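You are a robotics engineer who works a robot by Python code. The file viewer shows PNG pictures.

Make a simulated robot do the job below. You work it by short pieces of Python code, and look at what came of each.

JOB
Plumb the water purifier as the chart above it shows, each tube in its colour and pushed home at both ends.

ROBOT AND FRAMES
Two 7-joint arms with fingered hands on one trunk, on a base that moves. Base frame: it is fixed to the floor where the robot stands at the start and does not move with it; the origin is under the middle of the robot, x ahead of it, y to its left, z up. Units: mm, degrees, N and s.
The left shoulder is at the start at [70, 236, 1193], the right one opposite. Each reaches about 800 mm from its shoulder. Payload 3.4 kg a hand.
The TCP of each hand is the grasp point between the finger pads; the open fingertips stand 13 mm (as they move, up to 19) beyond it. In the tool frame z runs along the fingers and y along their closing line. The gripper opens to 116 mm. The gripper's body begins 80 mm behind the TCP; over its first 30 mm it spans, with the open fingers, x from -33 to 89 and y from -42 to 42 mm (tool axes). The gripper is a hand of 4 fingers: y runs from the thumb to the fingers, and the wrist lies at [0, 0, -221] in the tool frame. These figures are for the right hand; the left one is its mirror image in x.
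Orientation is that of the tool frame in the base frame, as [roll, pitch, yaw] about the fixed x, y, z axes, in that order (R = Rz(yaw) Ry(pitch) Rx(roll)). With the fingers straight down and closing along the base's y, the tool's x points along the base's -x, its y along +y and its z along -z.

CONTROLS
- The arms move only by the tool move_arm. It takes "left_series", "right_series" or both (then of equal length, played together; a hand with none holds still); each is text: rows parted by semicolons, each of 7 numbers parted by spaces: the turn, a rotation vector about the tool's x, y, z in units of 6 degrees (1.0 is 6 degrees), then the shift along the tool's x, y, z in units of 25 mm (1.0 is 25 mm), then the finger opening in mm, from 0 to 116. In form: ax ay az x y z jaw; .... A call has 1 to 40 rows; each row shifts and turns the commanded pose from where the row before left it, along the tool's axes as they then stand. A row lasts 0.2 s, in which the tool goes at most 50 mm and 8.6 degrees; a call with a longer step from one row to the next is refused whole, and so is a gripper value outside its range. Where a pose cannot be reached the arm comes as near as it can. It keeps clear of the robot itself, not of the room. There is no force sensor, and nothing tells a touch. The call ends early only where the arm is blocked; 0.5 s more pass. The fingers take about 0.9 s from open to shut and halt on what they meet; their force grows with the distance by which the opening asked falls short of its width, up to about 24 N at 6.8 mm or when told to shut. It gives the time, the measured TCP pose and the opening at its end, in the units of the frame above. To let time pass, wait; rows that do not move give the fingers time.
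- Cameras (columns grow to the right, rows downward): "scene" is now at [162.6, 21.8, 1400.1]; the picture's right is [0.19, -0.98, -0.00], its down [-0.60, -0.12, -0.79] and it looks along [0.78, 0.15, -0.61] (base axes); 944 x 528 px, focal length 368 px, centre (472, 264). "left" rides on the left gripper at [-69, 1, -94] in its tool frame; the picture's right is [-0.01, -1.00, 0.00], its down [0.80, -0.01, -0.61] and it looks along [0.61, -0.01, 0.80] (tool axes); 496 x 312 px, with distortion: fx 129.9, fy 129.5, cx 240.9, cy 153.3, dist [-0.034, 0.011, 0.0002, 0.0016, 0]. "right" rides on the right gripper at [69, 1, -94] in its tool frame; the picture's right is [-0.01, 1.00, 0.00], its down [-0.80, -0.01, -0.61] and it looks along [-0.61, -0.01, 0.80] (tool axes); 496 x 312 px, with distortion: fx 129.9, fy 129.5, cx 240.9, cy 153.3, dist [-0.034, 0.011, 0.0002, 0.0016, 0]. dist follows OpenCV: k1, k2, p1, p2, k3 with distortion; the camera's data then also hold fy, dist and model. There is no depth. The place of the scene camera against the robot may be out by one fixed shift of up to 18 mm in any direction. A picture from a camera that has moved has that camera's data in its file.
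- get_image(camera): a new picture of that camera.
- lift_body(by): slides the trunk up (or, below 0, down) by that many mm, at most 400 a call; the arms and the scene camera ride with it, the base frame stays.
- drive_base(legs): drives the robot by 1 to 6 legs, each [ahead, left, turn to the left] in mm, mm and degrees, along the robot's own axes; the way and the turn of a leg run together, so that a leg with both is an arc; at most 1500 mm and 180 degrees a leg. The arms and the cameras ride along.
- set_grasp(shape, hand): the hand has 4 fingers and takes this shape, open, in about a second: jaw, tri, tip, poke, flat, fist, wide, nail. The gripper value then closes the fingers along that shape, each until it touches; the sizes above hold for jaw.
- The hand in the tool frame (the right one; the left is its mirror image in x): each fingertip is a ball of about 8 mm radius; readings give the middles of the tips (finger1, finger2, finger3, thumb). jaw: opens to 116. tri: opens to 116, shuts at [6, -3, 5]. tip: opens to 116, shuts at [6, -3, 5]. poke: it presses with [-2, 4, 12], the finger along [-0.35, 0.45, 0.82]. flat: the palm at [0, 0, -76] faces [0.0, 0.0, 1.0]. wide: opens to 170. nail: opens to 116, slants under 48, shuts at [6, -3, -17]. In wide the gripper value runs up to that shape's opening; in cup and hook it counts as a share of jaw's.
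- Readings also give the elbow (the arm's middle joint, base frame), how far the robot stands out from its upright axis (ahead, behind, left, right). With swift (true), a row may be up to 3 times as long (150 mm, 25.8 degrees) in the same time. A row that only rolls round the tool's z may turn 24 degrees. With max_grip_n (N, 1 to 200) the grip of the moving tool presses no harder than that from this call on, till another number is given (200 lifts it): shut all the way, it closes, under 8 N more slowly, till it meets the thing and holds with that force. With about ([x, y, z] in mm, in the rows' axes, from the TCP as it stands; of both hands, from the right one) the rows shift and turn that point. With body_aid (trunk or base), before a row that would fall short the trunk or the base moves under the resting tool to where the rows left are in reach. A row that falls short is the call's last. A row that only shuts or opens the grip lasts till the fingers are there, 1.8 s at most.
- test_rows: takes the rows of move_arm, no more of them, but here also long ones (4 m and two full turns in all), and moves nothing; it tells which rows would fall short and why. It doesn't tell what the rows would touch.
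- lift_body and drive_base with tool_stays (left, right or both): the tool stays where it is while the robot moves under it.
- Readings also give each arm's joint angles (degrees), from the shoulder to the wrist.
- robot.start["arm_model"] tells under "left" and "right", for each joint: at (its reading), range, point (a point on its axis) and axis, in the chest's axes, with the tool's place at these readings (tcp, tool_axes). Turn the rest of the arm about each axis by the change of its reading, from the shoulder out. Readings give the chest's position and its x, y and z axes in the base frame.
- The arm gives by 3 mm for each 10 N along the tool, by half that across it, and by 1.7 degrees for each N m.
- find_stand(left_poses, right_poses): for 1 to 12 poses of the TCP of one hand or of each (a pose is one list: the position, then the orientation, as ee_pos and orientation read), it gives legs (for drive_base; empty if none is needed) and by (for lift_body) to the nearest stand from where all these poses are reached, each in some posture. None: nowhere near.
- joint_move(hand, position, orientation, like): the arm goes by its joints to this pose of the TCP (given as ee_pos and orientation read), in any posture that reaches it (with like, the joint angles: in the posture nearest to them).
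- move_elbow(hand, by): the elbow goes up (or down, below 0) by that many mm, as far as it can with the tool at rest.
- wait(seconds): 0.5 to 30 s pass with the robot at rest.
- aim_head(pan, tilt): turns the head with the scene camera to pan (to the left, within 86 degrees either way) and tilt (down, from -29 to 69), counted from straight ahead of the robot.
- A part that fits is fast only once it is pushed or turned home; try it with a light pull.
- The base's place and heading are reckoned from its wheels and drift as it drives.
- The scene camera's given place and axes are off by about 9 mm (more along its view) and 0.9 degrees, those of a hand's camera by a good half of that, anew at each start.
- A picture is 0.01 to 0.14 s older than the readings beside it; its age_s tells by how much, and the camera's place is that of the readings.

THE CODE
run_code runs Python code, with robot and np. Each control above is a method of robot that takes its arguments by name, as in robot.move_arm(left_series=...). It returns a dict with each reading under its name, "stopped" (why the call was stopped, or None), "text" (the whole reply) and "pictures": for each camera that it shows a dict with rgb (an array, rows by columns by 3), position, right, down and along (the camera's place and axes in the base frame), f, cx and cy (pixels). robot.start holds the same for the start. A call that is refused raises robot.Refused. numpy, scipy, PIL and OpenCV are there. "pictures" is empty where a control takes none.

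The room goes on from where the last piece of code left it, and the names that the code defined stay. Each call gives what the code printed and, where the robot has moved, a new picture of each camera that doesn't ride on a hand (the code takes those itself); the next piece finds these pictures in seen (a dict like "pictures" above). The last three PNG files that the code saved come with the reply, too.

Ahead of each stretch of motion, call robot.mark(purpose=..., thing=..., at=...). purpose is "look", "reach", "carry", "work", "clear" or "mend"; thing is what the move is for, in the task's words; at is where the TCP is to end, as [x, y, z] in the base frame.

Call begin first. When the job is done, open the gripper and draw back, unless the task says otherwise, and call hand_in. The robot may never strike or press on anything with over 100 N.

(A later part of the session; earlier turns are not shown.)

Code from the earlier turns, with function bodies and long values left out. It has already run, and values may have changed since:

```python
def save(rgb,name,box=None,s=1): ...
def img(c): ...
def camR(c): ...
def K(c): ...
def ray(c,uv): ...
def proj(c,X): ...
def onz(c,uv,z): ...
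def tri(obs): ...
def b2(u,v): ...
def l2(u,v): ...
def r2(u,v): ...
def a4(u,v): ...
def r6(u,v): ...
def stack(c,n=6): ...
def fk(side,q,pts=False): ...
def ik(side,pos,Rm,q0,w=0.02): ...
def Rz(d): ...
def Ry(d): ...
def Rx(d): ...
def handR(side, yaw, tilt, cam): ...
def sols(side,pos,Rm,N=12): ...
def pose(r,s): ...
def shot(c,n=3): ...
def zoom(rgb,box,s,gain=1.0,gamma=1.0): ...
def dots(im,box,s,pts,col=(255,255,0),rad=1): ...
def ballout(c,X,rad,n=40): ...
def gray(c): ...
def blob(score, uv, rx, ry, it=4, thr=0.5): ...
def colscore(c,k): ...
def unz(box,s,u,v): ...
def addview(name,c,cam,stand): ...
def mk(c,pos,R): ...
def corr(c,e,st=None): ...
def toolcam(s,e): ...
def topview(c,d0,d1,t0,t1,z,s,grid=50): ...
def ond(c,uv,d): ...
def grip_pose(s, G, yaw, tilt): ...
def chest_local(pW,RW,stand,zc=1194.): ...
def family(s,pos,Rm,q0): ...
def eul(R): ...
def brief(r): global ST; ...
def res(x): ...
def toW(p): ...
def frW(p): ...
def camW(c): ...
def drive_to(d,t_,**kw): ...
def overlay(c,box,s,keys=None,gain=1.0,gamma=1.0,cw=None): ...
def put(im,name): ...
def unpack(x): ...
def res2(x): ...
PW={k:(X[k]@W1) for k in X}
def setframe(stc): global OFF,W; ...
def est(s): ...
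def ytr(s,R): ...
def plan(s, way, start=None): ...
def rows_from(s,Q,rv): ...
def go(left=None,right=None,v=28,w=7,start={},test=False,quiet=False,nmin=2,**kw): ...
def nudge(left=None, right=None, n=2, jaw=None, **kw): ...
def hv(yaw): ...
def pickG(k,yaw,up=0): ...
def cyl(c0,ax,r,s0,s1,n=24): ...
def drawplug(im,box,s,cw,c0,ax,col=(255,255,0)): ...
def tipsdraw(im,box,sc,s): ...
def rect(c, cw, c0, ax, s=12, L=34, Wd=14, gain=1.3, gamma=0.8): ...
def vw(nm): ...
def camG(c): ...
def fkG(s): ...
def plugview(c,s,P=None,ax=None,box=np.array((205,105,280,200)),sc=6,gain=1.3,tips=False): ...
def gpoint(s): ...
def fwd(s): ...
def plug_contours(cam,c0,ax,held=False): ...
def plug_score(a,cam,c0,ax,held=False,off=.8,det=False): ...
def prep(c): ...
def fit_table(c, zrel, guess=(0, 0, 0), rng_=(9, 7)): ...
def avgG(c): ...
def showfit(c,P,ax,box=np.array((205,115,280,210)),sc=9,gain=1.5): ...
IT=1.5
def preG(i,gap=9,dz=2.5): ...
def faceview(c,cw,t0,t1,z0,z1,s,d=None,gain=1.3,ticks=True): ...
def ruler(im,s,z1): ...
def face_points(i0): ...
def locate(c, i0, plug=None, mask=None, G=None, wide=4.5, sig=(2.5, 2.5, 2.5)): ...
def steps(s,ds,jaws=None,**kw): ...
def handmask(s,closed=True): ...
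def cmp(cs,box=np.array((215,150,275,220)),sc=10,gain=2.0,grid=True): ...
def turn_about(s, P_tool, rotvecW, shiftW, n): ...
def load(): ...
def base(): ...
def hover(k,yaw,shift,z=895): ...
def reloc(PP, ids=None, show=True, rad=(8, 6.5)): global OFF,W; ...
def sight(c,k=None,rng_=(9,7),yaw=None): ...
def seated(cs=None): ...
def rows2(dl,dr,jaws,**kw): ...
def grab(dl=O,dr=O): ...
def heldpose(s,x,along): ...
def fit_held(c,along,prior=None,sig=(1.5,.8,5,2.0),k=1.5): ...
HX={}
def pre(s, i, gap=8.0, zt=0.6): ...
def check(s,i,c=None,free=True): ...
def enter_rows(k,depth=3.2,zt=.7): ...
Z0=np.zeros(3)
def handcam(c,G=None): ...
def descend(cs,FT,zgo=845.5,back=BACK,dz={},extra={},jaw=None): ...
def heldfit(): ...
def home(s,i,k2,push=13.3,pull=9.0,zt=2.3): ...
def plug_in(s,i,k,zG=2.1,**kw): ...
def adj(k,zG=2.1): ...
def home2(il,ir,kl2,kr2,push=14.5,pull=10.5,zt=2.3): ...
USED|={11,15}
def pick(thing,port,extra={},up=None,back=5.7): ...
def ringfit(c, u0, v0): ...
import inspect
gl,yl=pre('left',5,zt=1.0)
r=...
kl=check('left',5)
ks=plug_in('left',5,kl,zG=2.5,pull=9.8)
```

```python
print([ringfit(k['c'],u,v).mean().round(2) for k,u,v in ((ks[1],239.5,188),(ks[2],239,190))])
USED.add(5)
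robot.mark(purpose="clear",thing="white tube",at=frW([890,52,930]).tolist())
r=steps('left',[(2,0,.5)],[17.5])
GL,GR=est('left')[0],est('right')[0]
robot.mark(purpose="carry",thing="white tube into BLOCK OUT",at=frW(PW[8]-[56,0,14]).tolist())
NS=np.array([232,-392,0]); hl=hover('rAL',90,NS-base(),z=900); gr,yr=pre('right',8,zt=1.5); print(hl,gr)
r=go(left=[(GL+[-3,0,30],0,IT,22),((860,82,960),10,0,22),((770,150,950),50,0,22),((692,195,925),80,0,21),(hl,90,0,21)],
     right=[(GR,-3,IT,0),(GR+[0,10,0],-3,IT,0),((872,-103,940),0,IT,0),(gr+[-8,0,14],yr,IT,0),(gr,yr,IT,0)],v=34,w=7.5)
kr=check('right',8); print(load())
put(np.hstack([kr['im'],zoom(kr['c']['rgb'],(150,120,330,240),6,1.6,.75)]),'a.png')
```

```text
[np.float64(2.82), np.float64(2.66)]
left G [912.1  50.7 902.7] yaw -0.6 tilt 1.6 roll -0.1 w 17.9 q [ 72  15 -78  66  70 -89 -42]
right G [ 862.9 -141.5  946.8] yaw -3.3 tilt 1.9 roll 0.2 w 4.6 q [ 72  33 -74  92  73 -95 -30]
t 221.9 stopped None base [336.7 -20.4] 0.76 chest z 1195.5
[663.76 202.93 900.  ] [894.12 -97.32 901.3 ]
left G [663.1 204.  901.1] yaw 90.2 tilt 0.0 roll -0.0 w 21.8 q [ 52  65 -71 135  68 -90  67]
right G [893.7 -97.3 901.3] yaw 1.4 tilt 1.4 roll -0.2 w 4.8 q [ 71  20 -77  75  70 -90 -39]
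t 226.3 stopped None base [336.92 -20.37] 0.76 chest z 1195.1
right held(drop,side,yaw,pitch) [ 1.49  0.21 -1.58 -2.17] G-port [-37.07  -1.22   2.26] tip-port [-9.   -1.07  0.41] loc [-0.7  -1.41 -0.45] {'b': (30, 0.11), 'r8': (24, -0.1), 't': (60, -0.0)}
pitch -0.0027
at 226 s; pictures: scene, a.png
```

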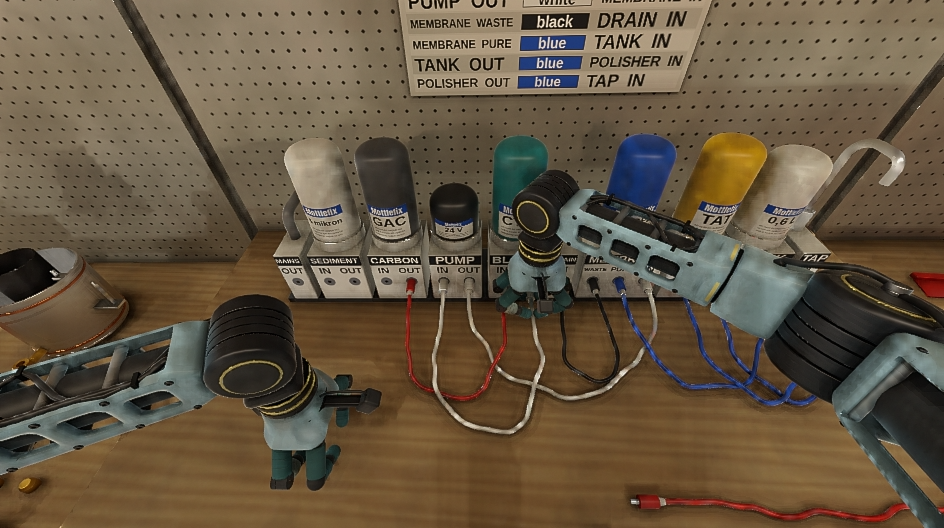

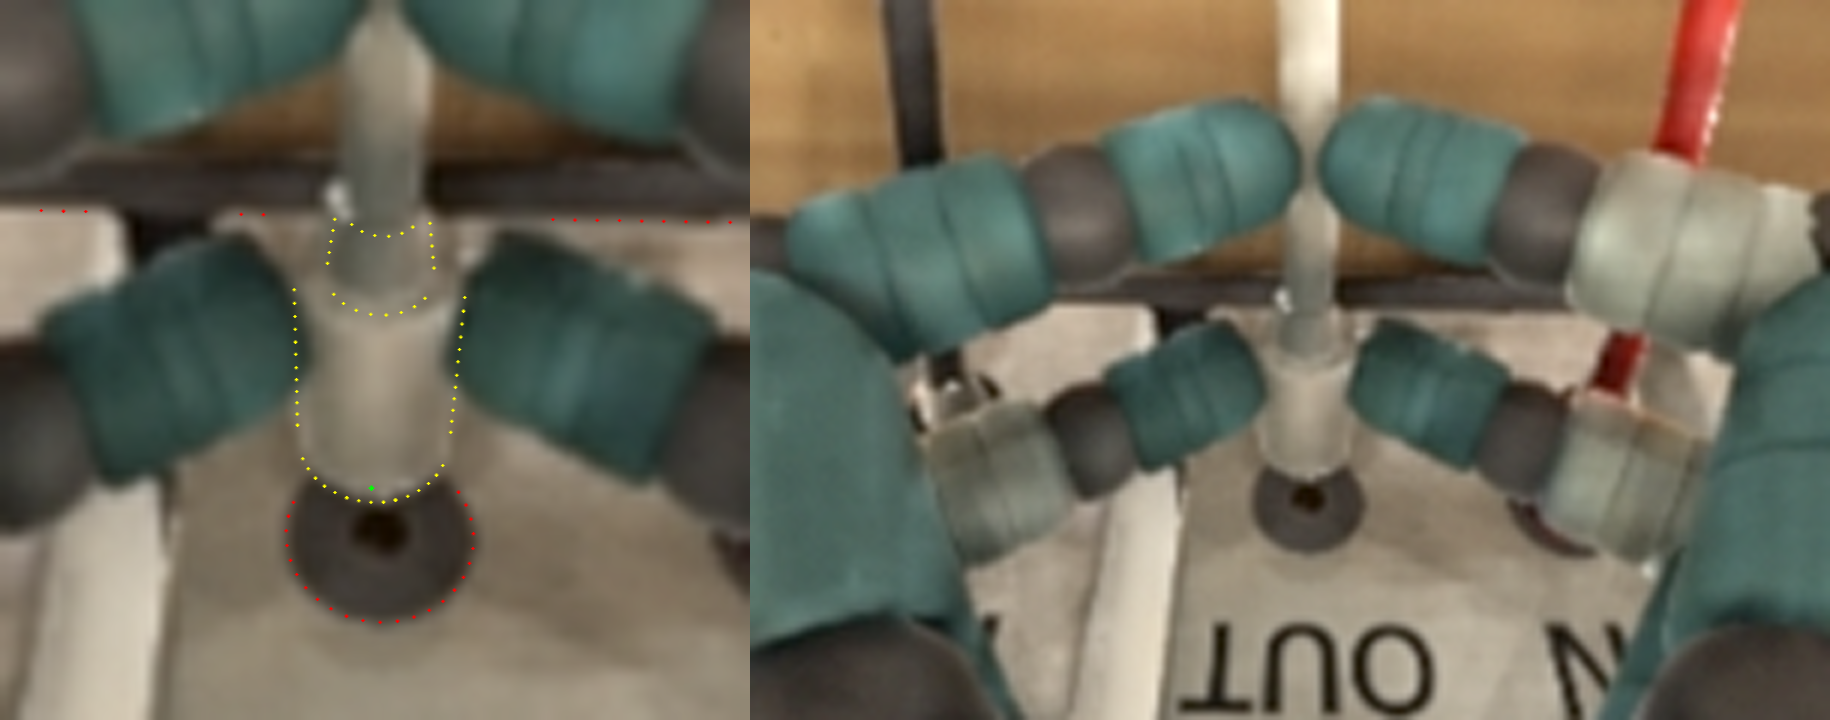

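```python
robot.mark(purpose="work",thing="white tube into BLOCK OUT",at=frW(PW[8]-[37,0,14]).tolist())
kr['e'][1]=-.7
ks=plug_in('right',8,kr,zG=2.5,pull=10.5)
```

```text
left G [662.6 204.1 901.3] yaw 90.1 tilt 0.0 roll 0.1 w 21.8 q [ 52  65 -71 135  68 -90  67]
right G [905.4 -97.4 900.2] yaw 1.4 tilt 1.4 roll -0.2 w 4.8 q [ 71  18 -77  70  70 -89 -41]
t 227.5 stopped None base [336.83 -20.34] 0.76 chest z 1195.5
right held(drop,side,yaw,pitch) [ 1.18 -0.2   0.43 -2.39] G-port [-26.49  -0.84   2.23] tip-port [ 1.56 -0.03  0.61] loc [-0.82 -1.55  0.41] {'b': (26, 0.1), 'r8': (16, -0.26), 't': (61, -0.01)}
pitch -0.0019
left G [662.4 204.2 900.8] yaw 90.1 tilt 0.0 roll 0.1 w 21.8 q [ 52  65 -71 135  68 -90  67]
right G [916.2 -96.2 900.9] yaw 1.5 tilt 1.6 roll -0.3 w 4.5 q [ 72  16 -77  65  70 -89 -44]
t 228.9 stopped None base [336.79 -20.43] 0.76 chest z 1194.3
right held(drop,side,yaw,pitch) [ 0.65 -0.48 -0.45 -2.31] G-port [-14.73   1.88   2.4 ] tip-port [13.34  1.9   1.4 ] loc [ 0.   -0.06 -0.13] {'b': (25, -0.03), 't': (62, -0.0)}
pitch 0.0007
hand past flush by 3.8
left G [663.5 202.9 900.4] yaw 90.1 tilt 0.0 roll -0.0 w 21.8 q [ 52  65 -71 135  68 -90  67]
right G [912.2 -96.1 902. ] yaw 1.3 tilt 1.5 roll -0.1 w 4.5 q [ 72  18 -78  68  71 -88 -42]
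t 229.9 stopped None base [337.14 -20.34] 0.76 chest z 1196.4
right held(drop,side,yaw,pitch) [ 2.37 -0.07 -2.28 -2.58] G-port [-15.84   1.33   2.47] tip-port [12.25  0.63 -0.41] loc [ 2.51  0.   -1.03] {'b': (25, 0.01), 't': (64, -0.0)}
pitch -0.0035
at 230 s; pictures: scene, a.png
```

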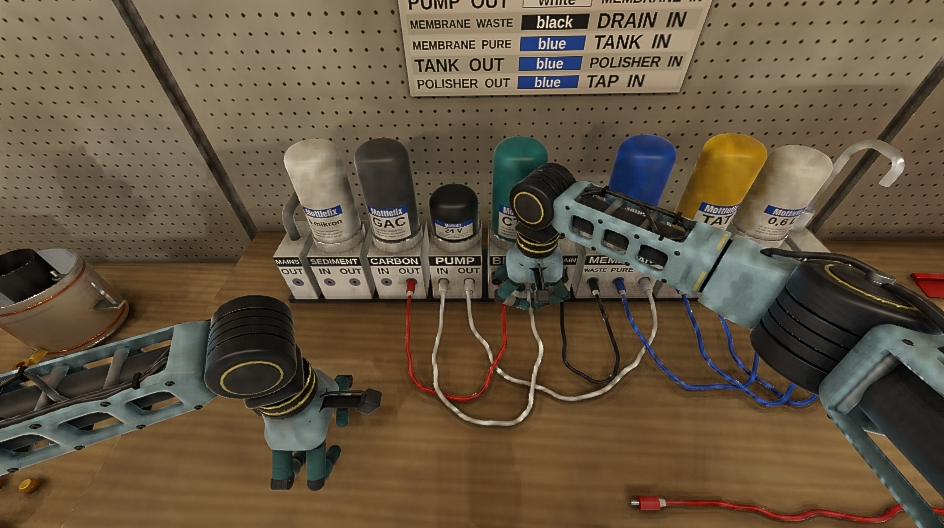

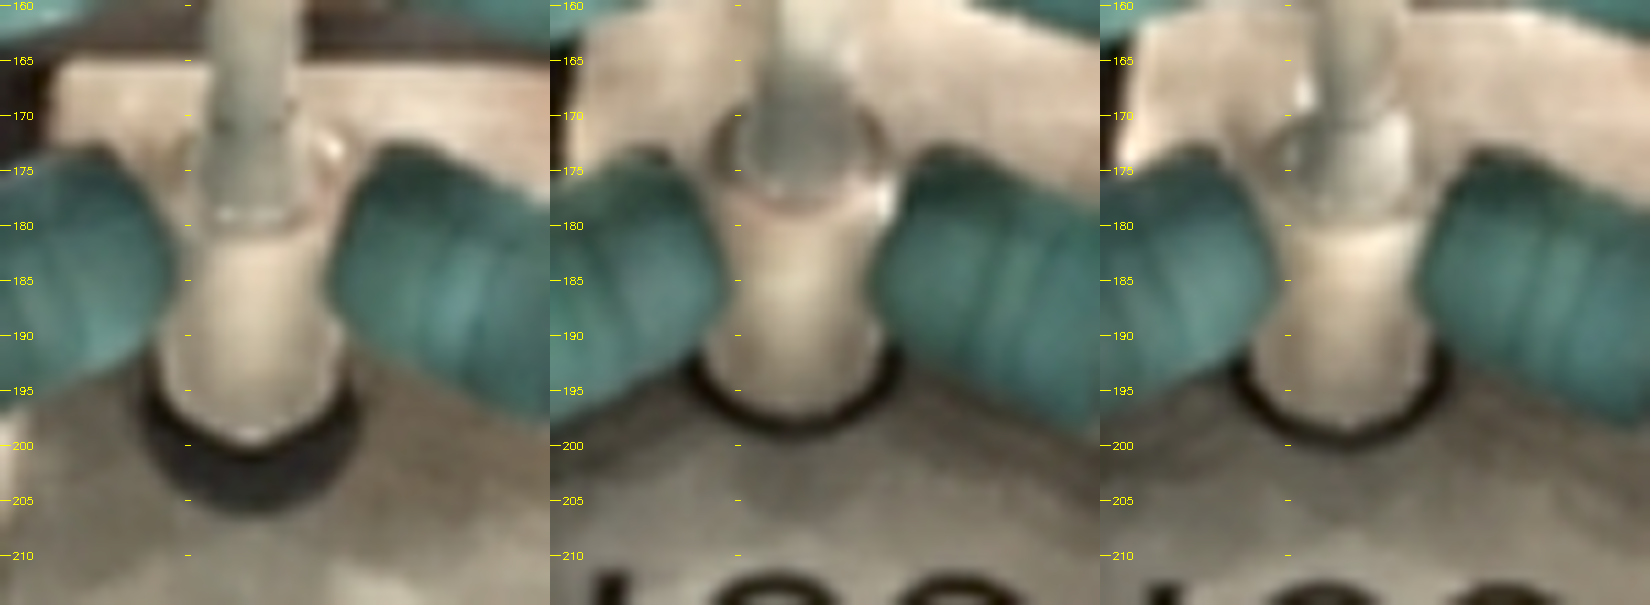

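```python
print([ringfit(k['c'],u,v).mean().round(2) for k,u,v in ((ks[1],242,190.5),(ks[2],242,192))])
USED.add(8)
robot.mark(purpose="clear",thing="white tube",at=frW([890,-98,930]).tolist())
r=steps('right',[(1.5,0,.5)],[17.5])
G=est('right')[0]; hr=hover('rAR',-90,NS-base(),z=900); print(hr)
robot.mark(purpose="reach",thing="red tube",at=frW(hover('rAR',-90,Z0,z=900)).tolist())
r=go(right=[(G+[-2,0,30],0,IT,22),((865,G[1]-8,958),-12,0,22),((755,-200,948),-62,0,22),(hr,-90,0,21)],v=34,w=7.5)
if r['stopped'] is None:
    r=drive_to(NS[0],NS[1]); brief(r)
    PP=shot('scene'); reloc(PP)
    LL=shot('left'); RR_=shot('right'); put(np.hstack([sight(LL,'rAL',rng_=(12,9)),sight(RR_,'rAR',rng_=(12,9))]),'b.png')
```

```text
[np.float64(2.61), np.float64(2.64)]
left G [664.3 204.  900.7] yaw 90.1 tilt 0.0 roll -0.0 w 21.8 q [ 52  65 -71 135  68 -90  67]
right G [912.1 -96.2 902.4] yaw 1.5 tilt 1.4 roll -0.3 w 16.7 q [ 72  18 -78  68  71 -88 -42]
t 230.6 stopped None base [336.83 -20.34] 0.76 chest z 1196.0
[ 666.04 -243.72  900.  ]
left G [663.2 203.7 901.2] yaw 90.1 tilt 0.0 roll -0.0 w 21.8 q [ 52  65 -71 135  68 -90  67]
right G [ 665.1 -242.8  898.8] yaw -90.2 tilt -0.1 roll -0.1 w 21.8 q [ 50  66 -69 136  68 -90  68]
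t 234.5 stopped None base [336.92 -20.37] 0.76 chest z 1195.5
left G [ 559.5 -155.4  902.4] yaw 89.8 tilt 0.3 roll 0.1 w 21.8 q [ 52  65 -71 135  68 -90  67]
right G [ 560.4 -602.   899.2] yaw -90.4 tilt -0.3 roll -0.2 w 21.8 q [ 50  65 -69 135  68 -90  68]
t 236.7 stopped None base [ 229.86 -376.33] 0.46 chest z 1195.4
reloc [-0.29 -9.79 -0.12] 4 rms 0.05 base [ 229.57 -386.12]
left G [ 559.23 -166.16  901.96] expected [3.49 0.2 ] fit [ 3.84 -0.67  0.58] score 189
right G [ 558.23 -611.76  899.68] expected [9.59 3.07] fit [6.9  4.16 0.1 ] score 163
at 237 s; pictures: scene, b.png
```

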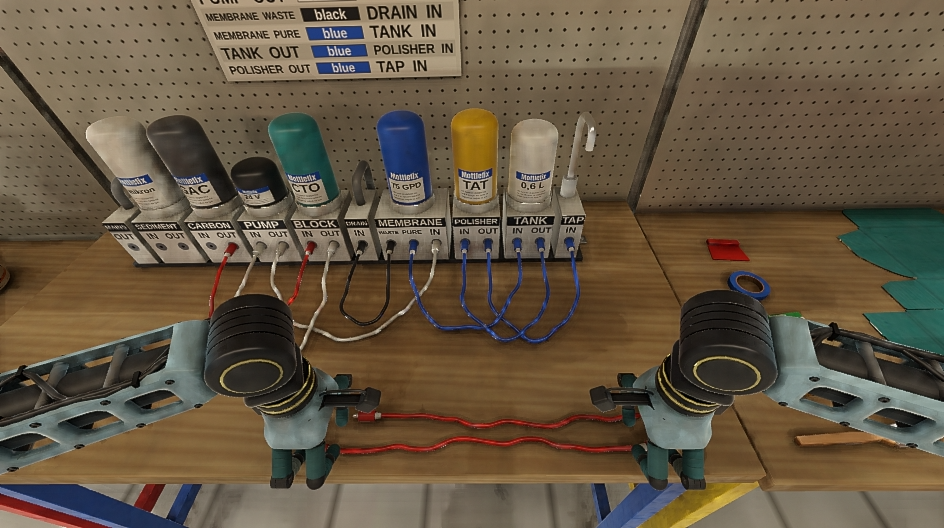

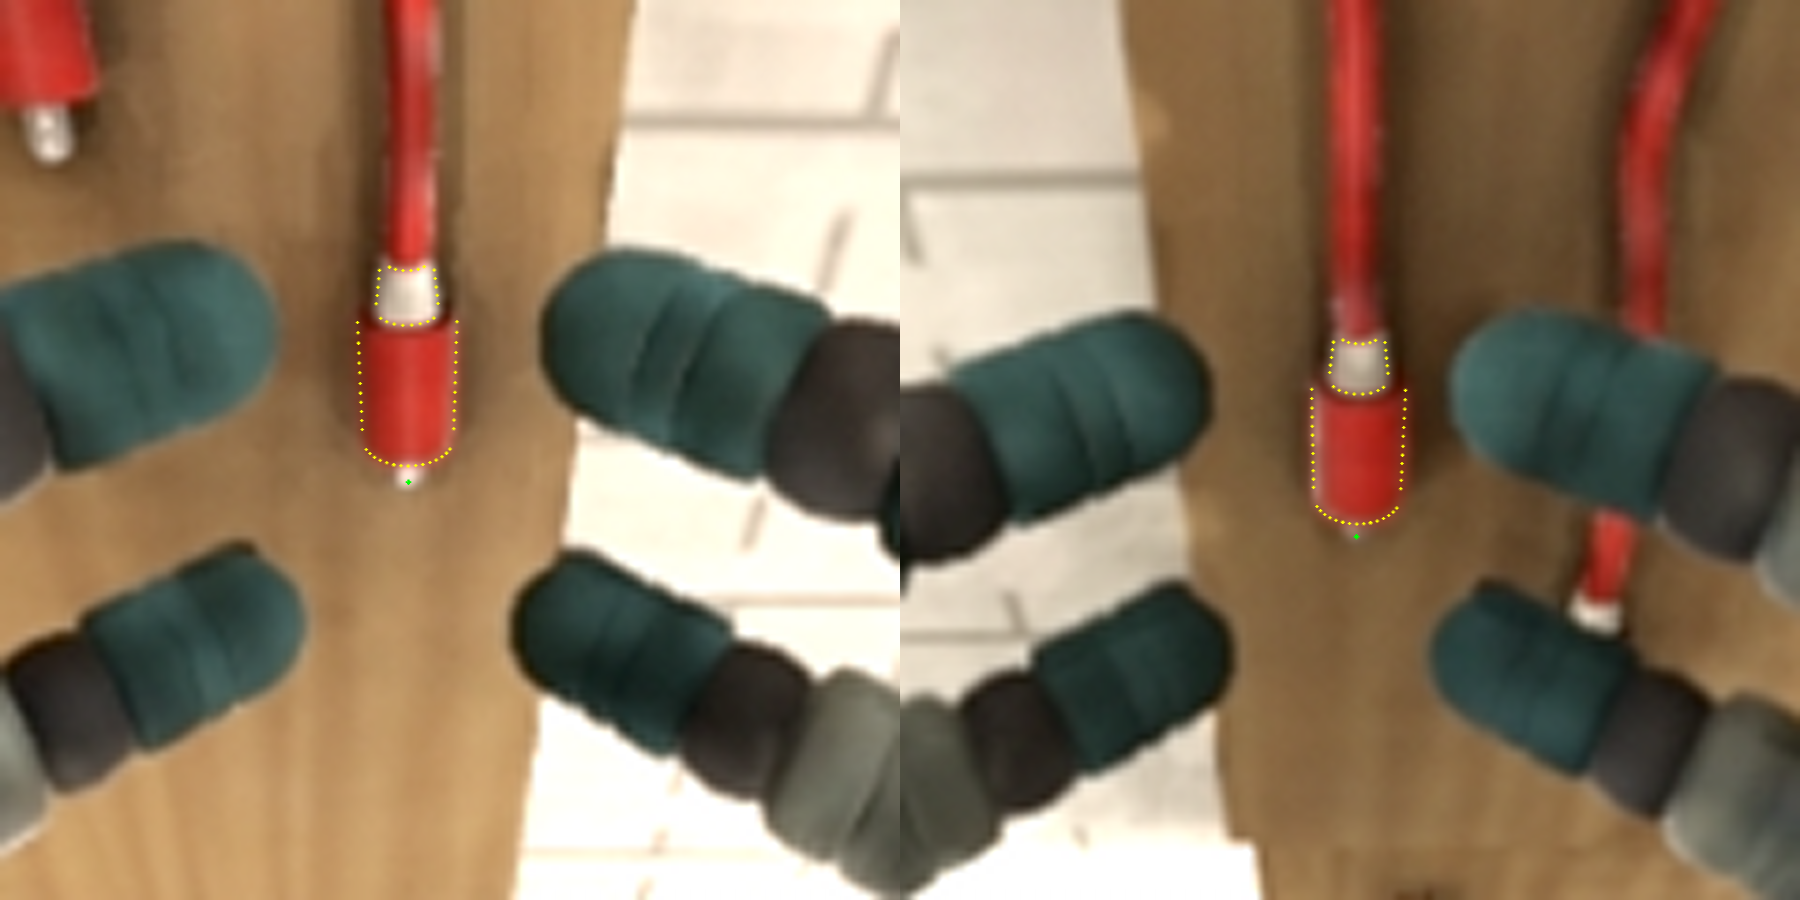

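```python
ok=pick('red tube',3); print(ok)
```

```text
left G [ 561.7 -165.6  847.9] yaw 90.2 tilt 0.0 roll 0.1 w 22.1 q [ 47  62 -75 130  60 -84  66]
right G [ 564.2 -608.4  847.6] yaw -90.6 tilt 0.0 roll -0.2 w 22.4 q [ 45  63 -73 129  60 -84  65]
t 238.5 stopped None base [ 229.83 -385.68] 0.46 chest z 1196.9
left G [ 561.19 -165.94  848.7 ] fit [4.28 1.54 0.92] score 111 tips z [-18.7, -18.1, -17.4, -17.2]
right G [ 564.13 -609.27  848.52] fit [ 8.28 -1.45 -0.64] score 112 tips z [-18.2, -17.2, -17.3, -17.5]
left G [ 561.6 -167.7  846.5] yaw 90.1 tilt 0.1 roll 0.0 w 7.1 q [ 47  61 -75 129  60 -85  67]
right G [ 564.7 -611.6  848.9] yaw -90.4 tilt -0.1 roll -0.1 w 6.9 q [ 45  64 -73 129  60 -84  65]
t 239.9 stopped None base [ 229.83 -385.68] 0.46 chest z 1195.3
left gripped [6.95 0.56 3.31] tips [[-19.1, 10.6, -18.5], [19.1, 13.4, -18.2], [18.8, -13.9, -17.3], [-19.1, -10.0, -18.3]]
right gripped [ 6.62 -0.44 -3.37] tips [[19.9, 9.9, -18.0], [-19.1, 14.1, -18.1], [-18.9, -14.6, -17.2], [18.7, -8.8, -17.9]]
left G [ 561.5 -168.2  869.5] yaw 90.3 tilt 0.0 roll -0.0 w 4.8 q [ 49  62 -73 132  63 -87  67]
right G [ 564.  -611.8  871.2] yaw -90.4 tilt 0.3 roll 0.0 w 4.5 q [ 47  65 -71 132  63 -87  66]
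t 241.7 stopped None base [ 229.83 -385.68] 0.46 chest z 1195.6
left along 7.0 [ 1.44  0.05  2.49 -2.18] [[-19.8, 8.6, -18.3], [19.2, 12.5, -18.0], [18.9, -13.5, -17.0], [-19.1, -8.6, -17.5]]
right along 6.6 [ 1.13 -0.13 -3.63 -1.54] [[19.3, 9.7, -17.0], [-19.1, 14.1, -18.1], [-18.9, -13.3, -17.7], [18.0, -7.9, -17.1]]
True
at 242 s; pictures: scene, a.png, b.png
```

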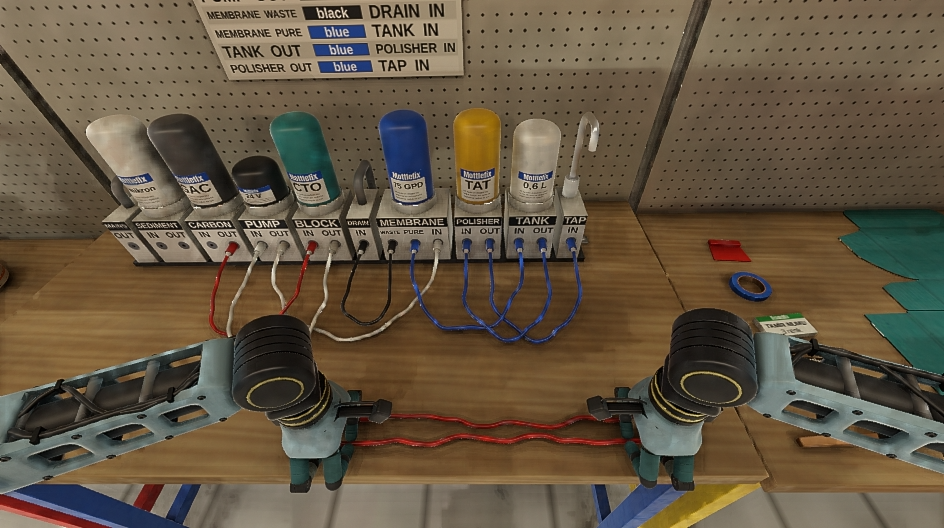

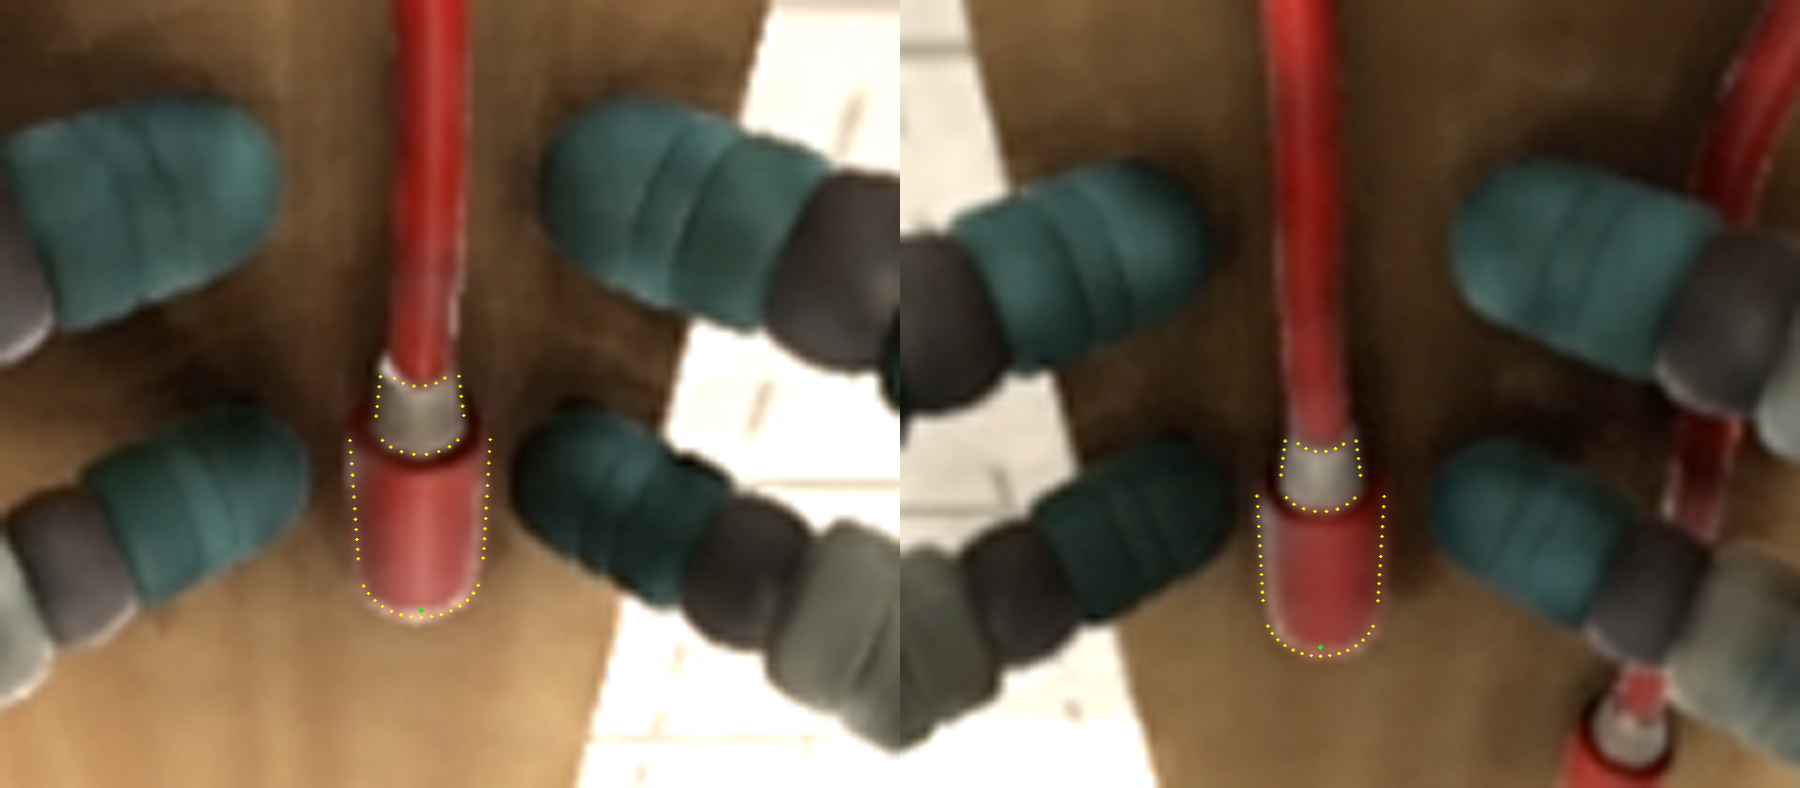

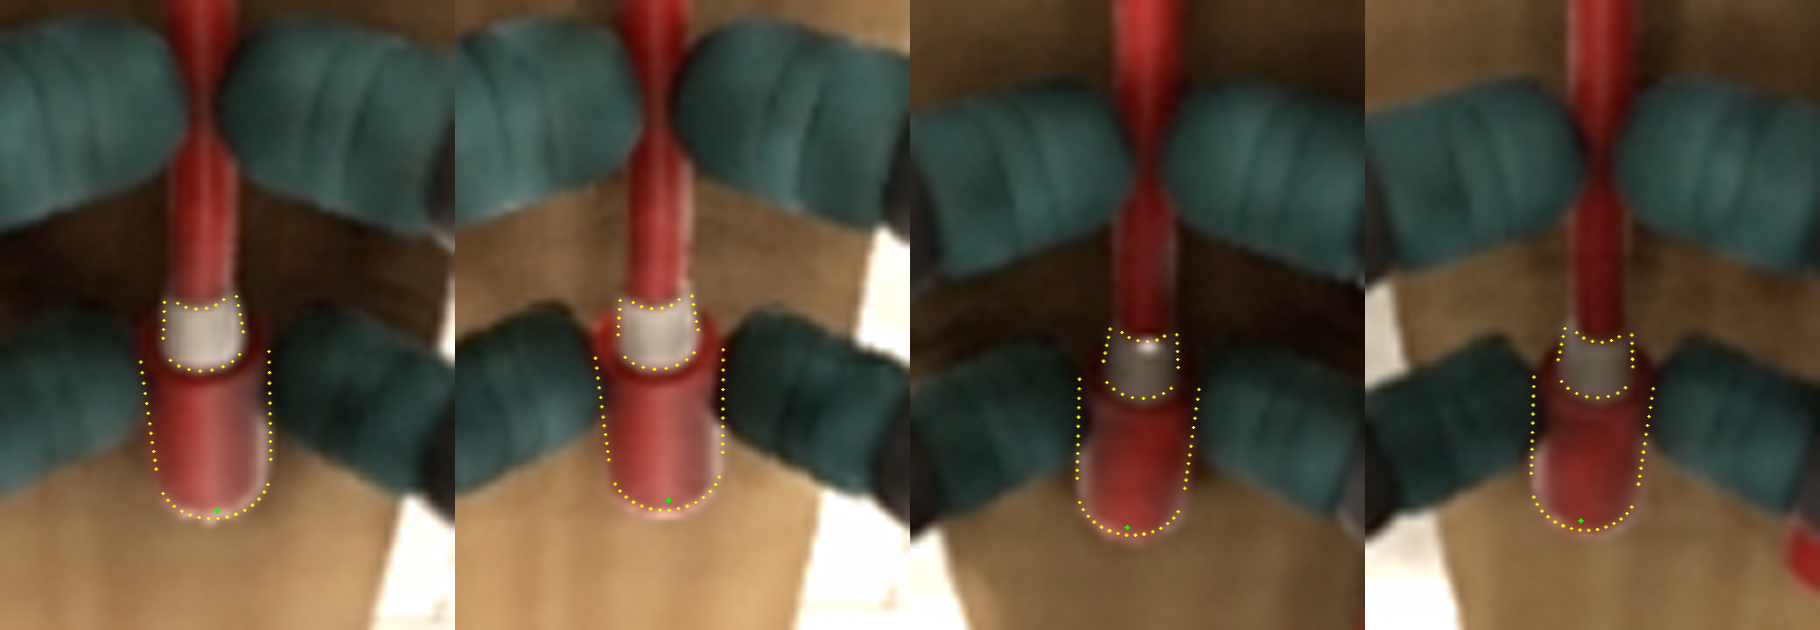

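```python
S0=dict(robot.start['pictures']['scene']); 
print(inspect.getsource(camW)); 
put(zoom(S0['rgb'],(120,380,360,528),6,1.5,.8),'a.png')
put(zoom(S0['rgb'],(620,330,860,528),5,1.5,.8),'b.png')
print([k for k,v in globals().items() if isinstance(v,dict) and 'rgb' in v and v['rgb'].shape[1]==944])
print(robot.start['text'][:1500])
```

```text
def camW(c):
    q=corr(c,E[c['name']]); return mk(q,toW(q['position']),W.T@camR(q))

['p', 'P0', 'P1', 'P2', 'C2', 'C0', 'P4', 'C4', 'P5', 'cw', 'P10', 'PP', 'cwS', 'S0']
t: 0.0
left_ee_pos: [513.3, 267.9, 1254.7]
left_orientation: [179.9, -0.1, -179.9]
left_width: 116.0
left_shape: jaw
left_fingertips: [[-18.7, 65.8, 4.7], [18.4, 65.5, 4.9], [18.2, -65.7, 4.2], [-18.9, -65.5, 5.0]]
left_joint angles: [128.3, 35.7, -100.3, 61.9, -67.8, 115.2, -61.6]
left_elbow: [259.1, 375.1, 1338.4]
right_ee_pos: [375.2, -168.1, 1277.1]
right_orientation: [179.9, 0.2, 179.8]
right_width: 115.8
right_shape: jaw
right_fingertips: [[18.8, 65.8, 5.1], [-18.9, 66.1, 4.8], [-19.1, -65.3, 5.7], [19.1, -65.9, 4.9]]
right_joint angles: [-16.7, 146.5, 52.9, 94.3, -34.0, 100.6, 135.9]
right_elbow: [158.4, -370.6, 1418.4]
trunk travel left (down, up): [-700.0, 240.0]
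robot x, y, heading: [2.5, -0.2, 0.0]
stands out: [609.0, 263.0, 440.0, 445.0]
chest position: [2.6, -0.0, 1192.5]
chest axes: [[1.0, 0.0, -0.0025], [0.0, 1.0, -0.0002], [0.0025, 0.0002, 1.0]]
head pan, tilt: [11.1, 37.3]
at 242 s; pictures: a.png, b.png
```

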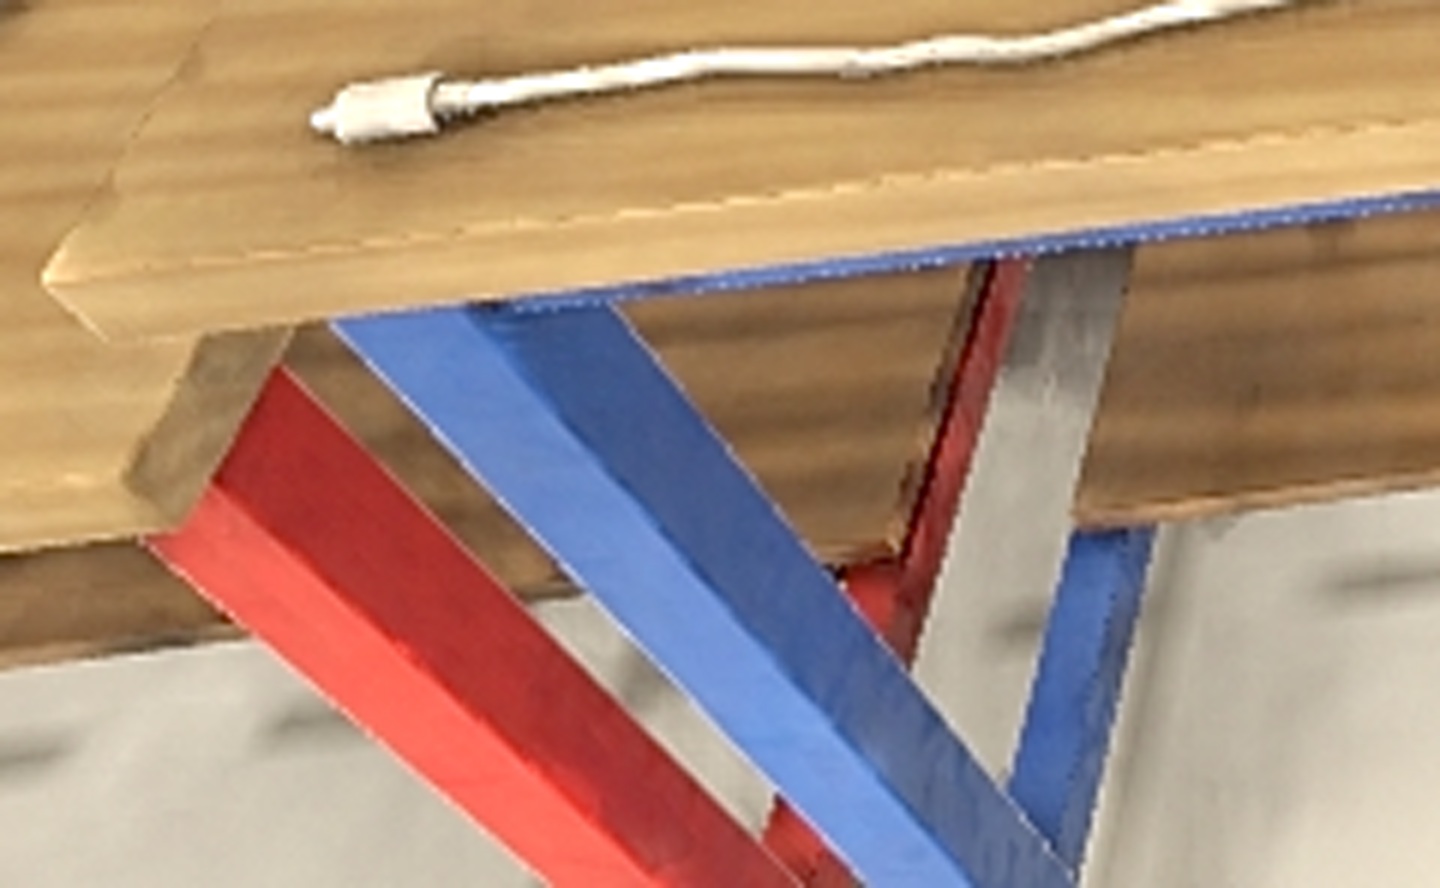

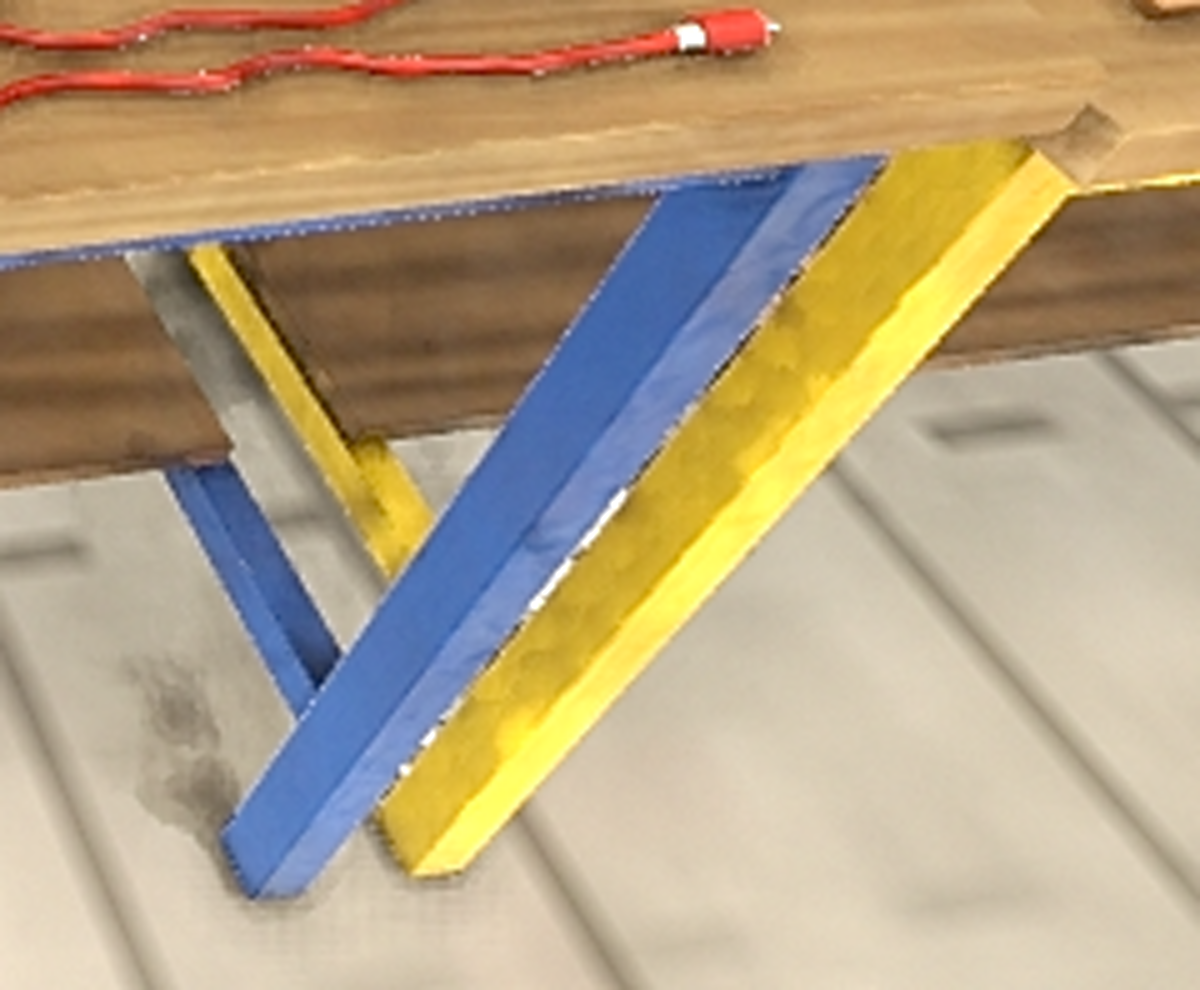

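```python
S0['name']='scene'; c0=camW(S0)
def ray_(c,u,v): 
    return c['along']+c['right']*(u-c['cx'])/c['f']+c['down']*(v-c['cy'])/c['f']
def onz(c,u,v,z): d=ray_(c,u,v); return c['position']+d*(z-c['position'][2])/d[2]
def ond(c,u,v,D): d=ray_(c,u,v); return c['position']+d*(D-c['position'][0])/d[0]
print('wAL check',onz(c0,120+385/6-.5,380+107/6-.5,849.3),'rAR check',onz(c0,620+735/5-.5,330+30/5-.5,849.3))
print('left corner',onz(c0,120+45/6-.5,380+278/6-.5,842.5),'right corner',onz(c0,620+1095/5-.5,330+65/5-.5,842.5))
for p_ in ((222,838),(252,897),(300,893)): print('right foot',onz(c0,620+p_[0]/5-.5,330+p_[1]/5-.5,0))
for D in (545,560,575):
    print(D,[ond(c0,120+u/6-.5,380+v/6-.5,D).round() for u,v in ((335,322),(465,310),(858,880),(1020,880))])
print(PP.get('r',{}).get('stands out'))
```

```text
wAL check [579.32 411.7  849.3 ] rAR check [ 562.71 -638.52  849.3 ]
left corner [542.51 482.48 842.5 ] right corner [ 532.71 -764.47  842.5 ]
right foot [ 596.51 -715.75    0.  ]
right foot [ 560.89 -716.26    0.  ]
right foot [ 558.8  -748.72    0.  ]
545 [array([545., 431., 802.]), array([545., 397., 800.]), array([545., 435., 386.]), array([545., 380., 363.])]
560 [array([560., 448., 779.]), array([560., 414., 777.]), array([560., 453., 347.]), array([560., 396., 323.])]
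575 [array([575., 466., 757.]), array([575., 431., 754.]), array([575., 471., 308.]), array([575., 412., 283.])]
None
at 242 s; pictures: none, as the robot has not moved
```

```python
HX['left'][2]=2.0; HX['right'][2]=-2.5
robot.mark(purpose="carry",thing="red tube to SEDIMENT OUT and CARBON IN",at=frW(PW[2]-[56,0,14]).tolist())
b=base()
r=go(left=[((b[0]+362,b[1]+198,945),72,0,0),((b[0]+425,b[1]+140,990),38,1,0)],right=[((b[0]+362,b[1]-200,945),-72,0,0),((b[0]+425,b[1]-140,990),-38,1,0)],v=28,w=7)
if r['stopped'] is None:
    r=drive_to(337,185); brief(r)
    PP=shot('scene'); put(overlay(PP,(0,230,944,528),2,range(18)),'b.png')
    try: reloc(PP)
    except Exception as e: print('reloc failed',e)
    put(overlay(PP,(0,230,944,528),2,range(18)),'a.png')
```

```text
left G [ 652.6 -244.3  989.5] yaw 38.1 tilt 0.7 roll 0.0 w 5.0 q [  70   42  -68  118   79 -104   20]
right G [ 654.1 -526.8  989.5] yaw -38.3 tilt 0.7 roll -0.0 w 4.6 q [  72   43  -71  118   80 -102   20]
t 244.1 stopped None base [ 229.83 -385.68] 0.46 chest z 1195.1
left G [757.9 325.2 990. ] yaw 37.8 tilt 0.7 roll 0.2 w 5.0 q [  70   42  -68  117   79 -104   19]
right G [758.8  44.  988.9] yaw -38.2 tilt 0.8 roll -0.0 w 4.6 q [  72   43  -71  118   80 -102   20]
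t 256.3 stopped None base [338.   182.89] 0.86 chest z 1195.7
reloc [ 2.14  6.75 -0.09] 4 rms 0.04 base [340.14 189.64]
at 256 s; pictures: scene, b.png, a.png
```

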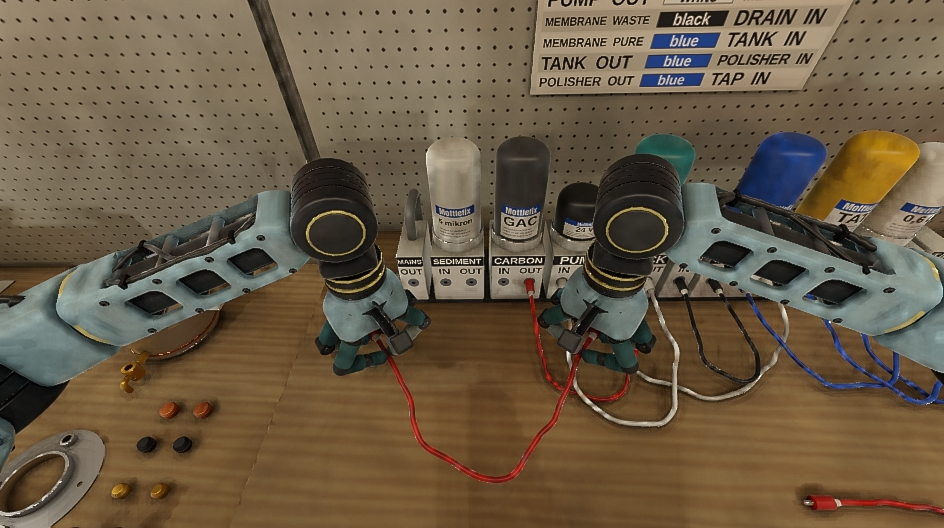

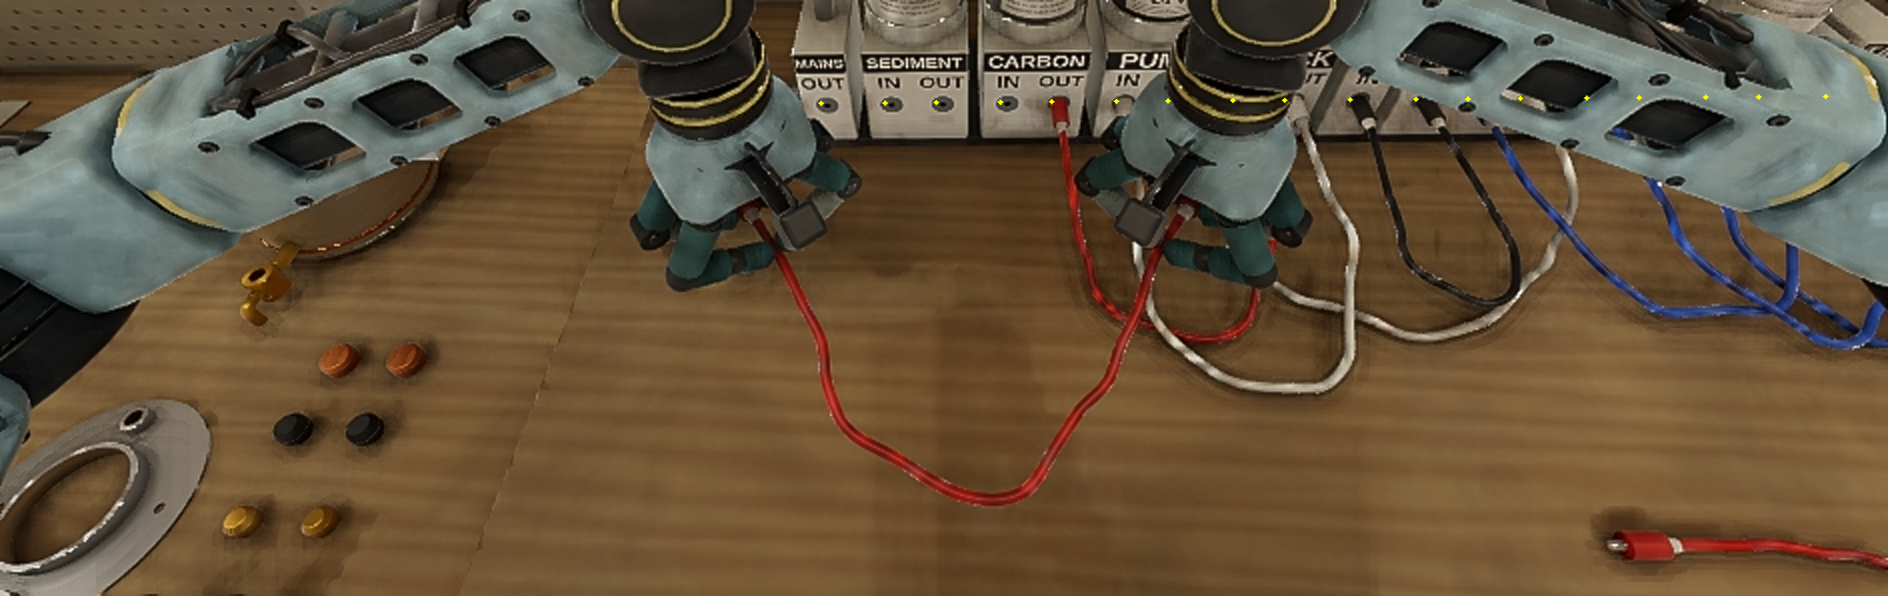

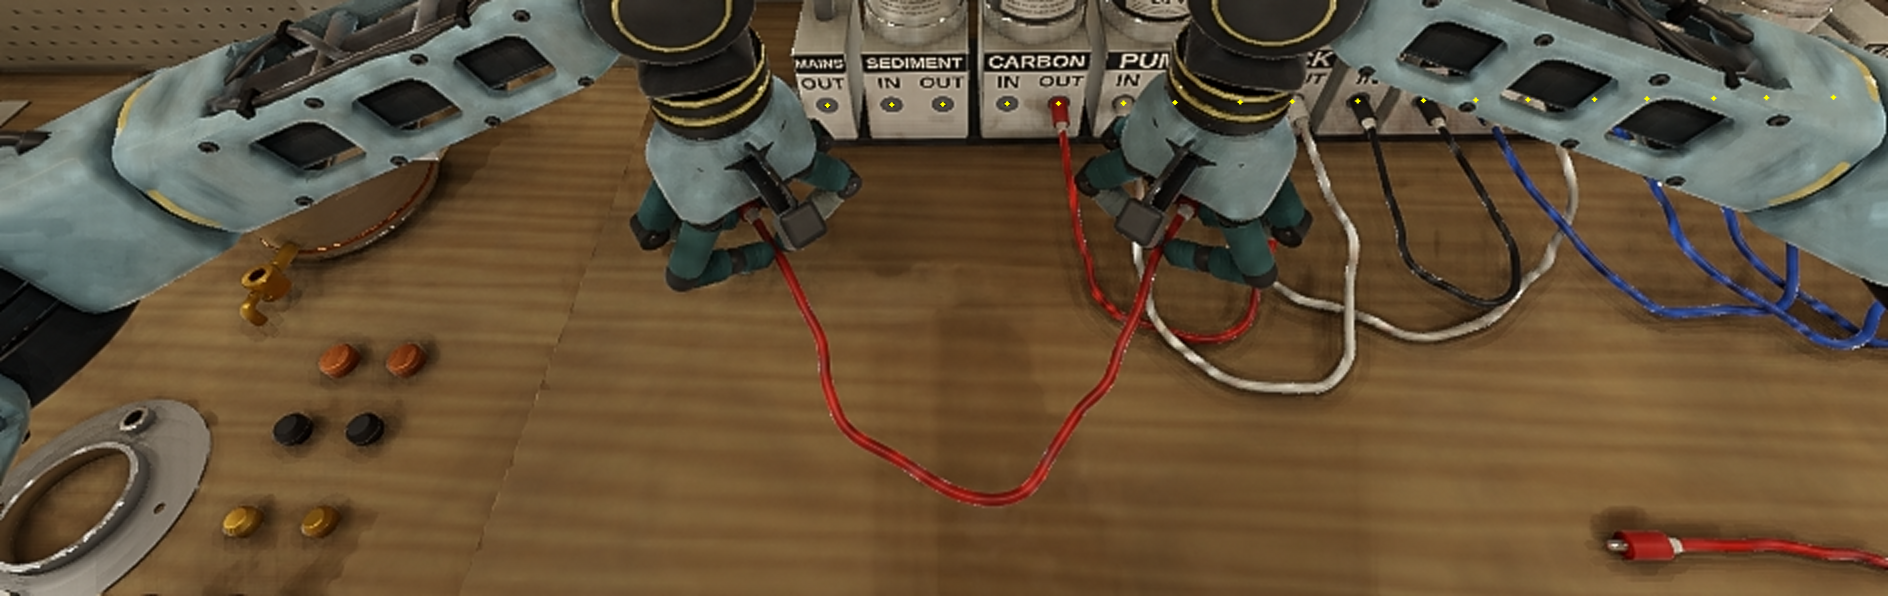

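```python
gl,yl=pre('left',2,zt=1.0)
r=go(left=[((835,240,972),12,IT,0),(gl+[-14,2,26],yl,IT,0),(gl,yl,IT,0)],
     right=[((825,28,976),-14,IT,0),((858,20,954),-5,IT,0),((866,18.5,945),-3,IT,0)],v=24,w=7)
kl=check('left',2); print(load())
put(np.hstack([kl['im'],zoom(kl['c']['rgb'],(150,120,330,240),6,1.6,.75)]),'a.png')
```

```text
left G [892.6 206.4 902.8] yaw -1.5 tilt 1.6 roll -0.2 w 4.9 q [ 74   9 -81  66  71 -88 -35]
right G [867.4  16.9 945.3] yaw -3.2 tilt 1.9 roll 0.1 w 4.5 q [ 72  40 -74  94  75 -94 -36]
t 260.0 stopped None base [340.23 189.61] 0.86 chest z 1193.5
left held(drop,side,yaw,pitch) [ 1.57 -0.08  2.05 -1.86] G-port [-39.24  -2.94   3.72] tip-port [-10.74  -2.75   2.06] loc [-0.76 -0.37  0.38] {'b': (32, 0.1), 'r2': (24, -0.2), 't': (32, -0.08)}
pitch -0.0034
at 260 s; pictures: scene, a.png
```

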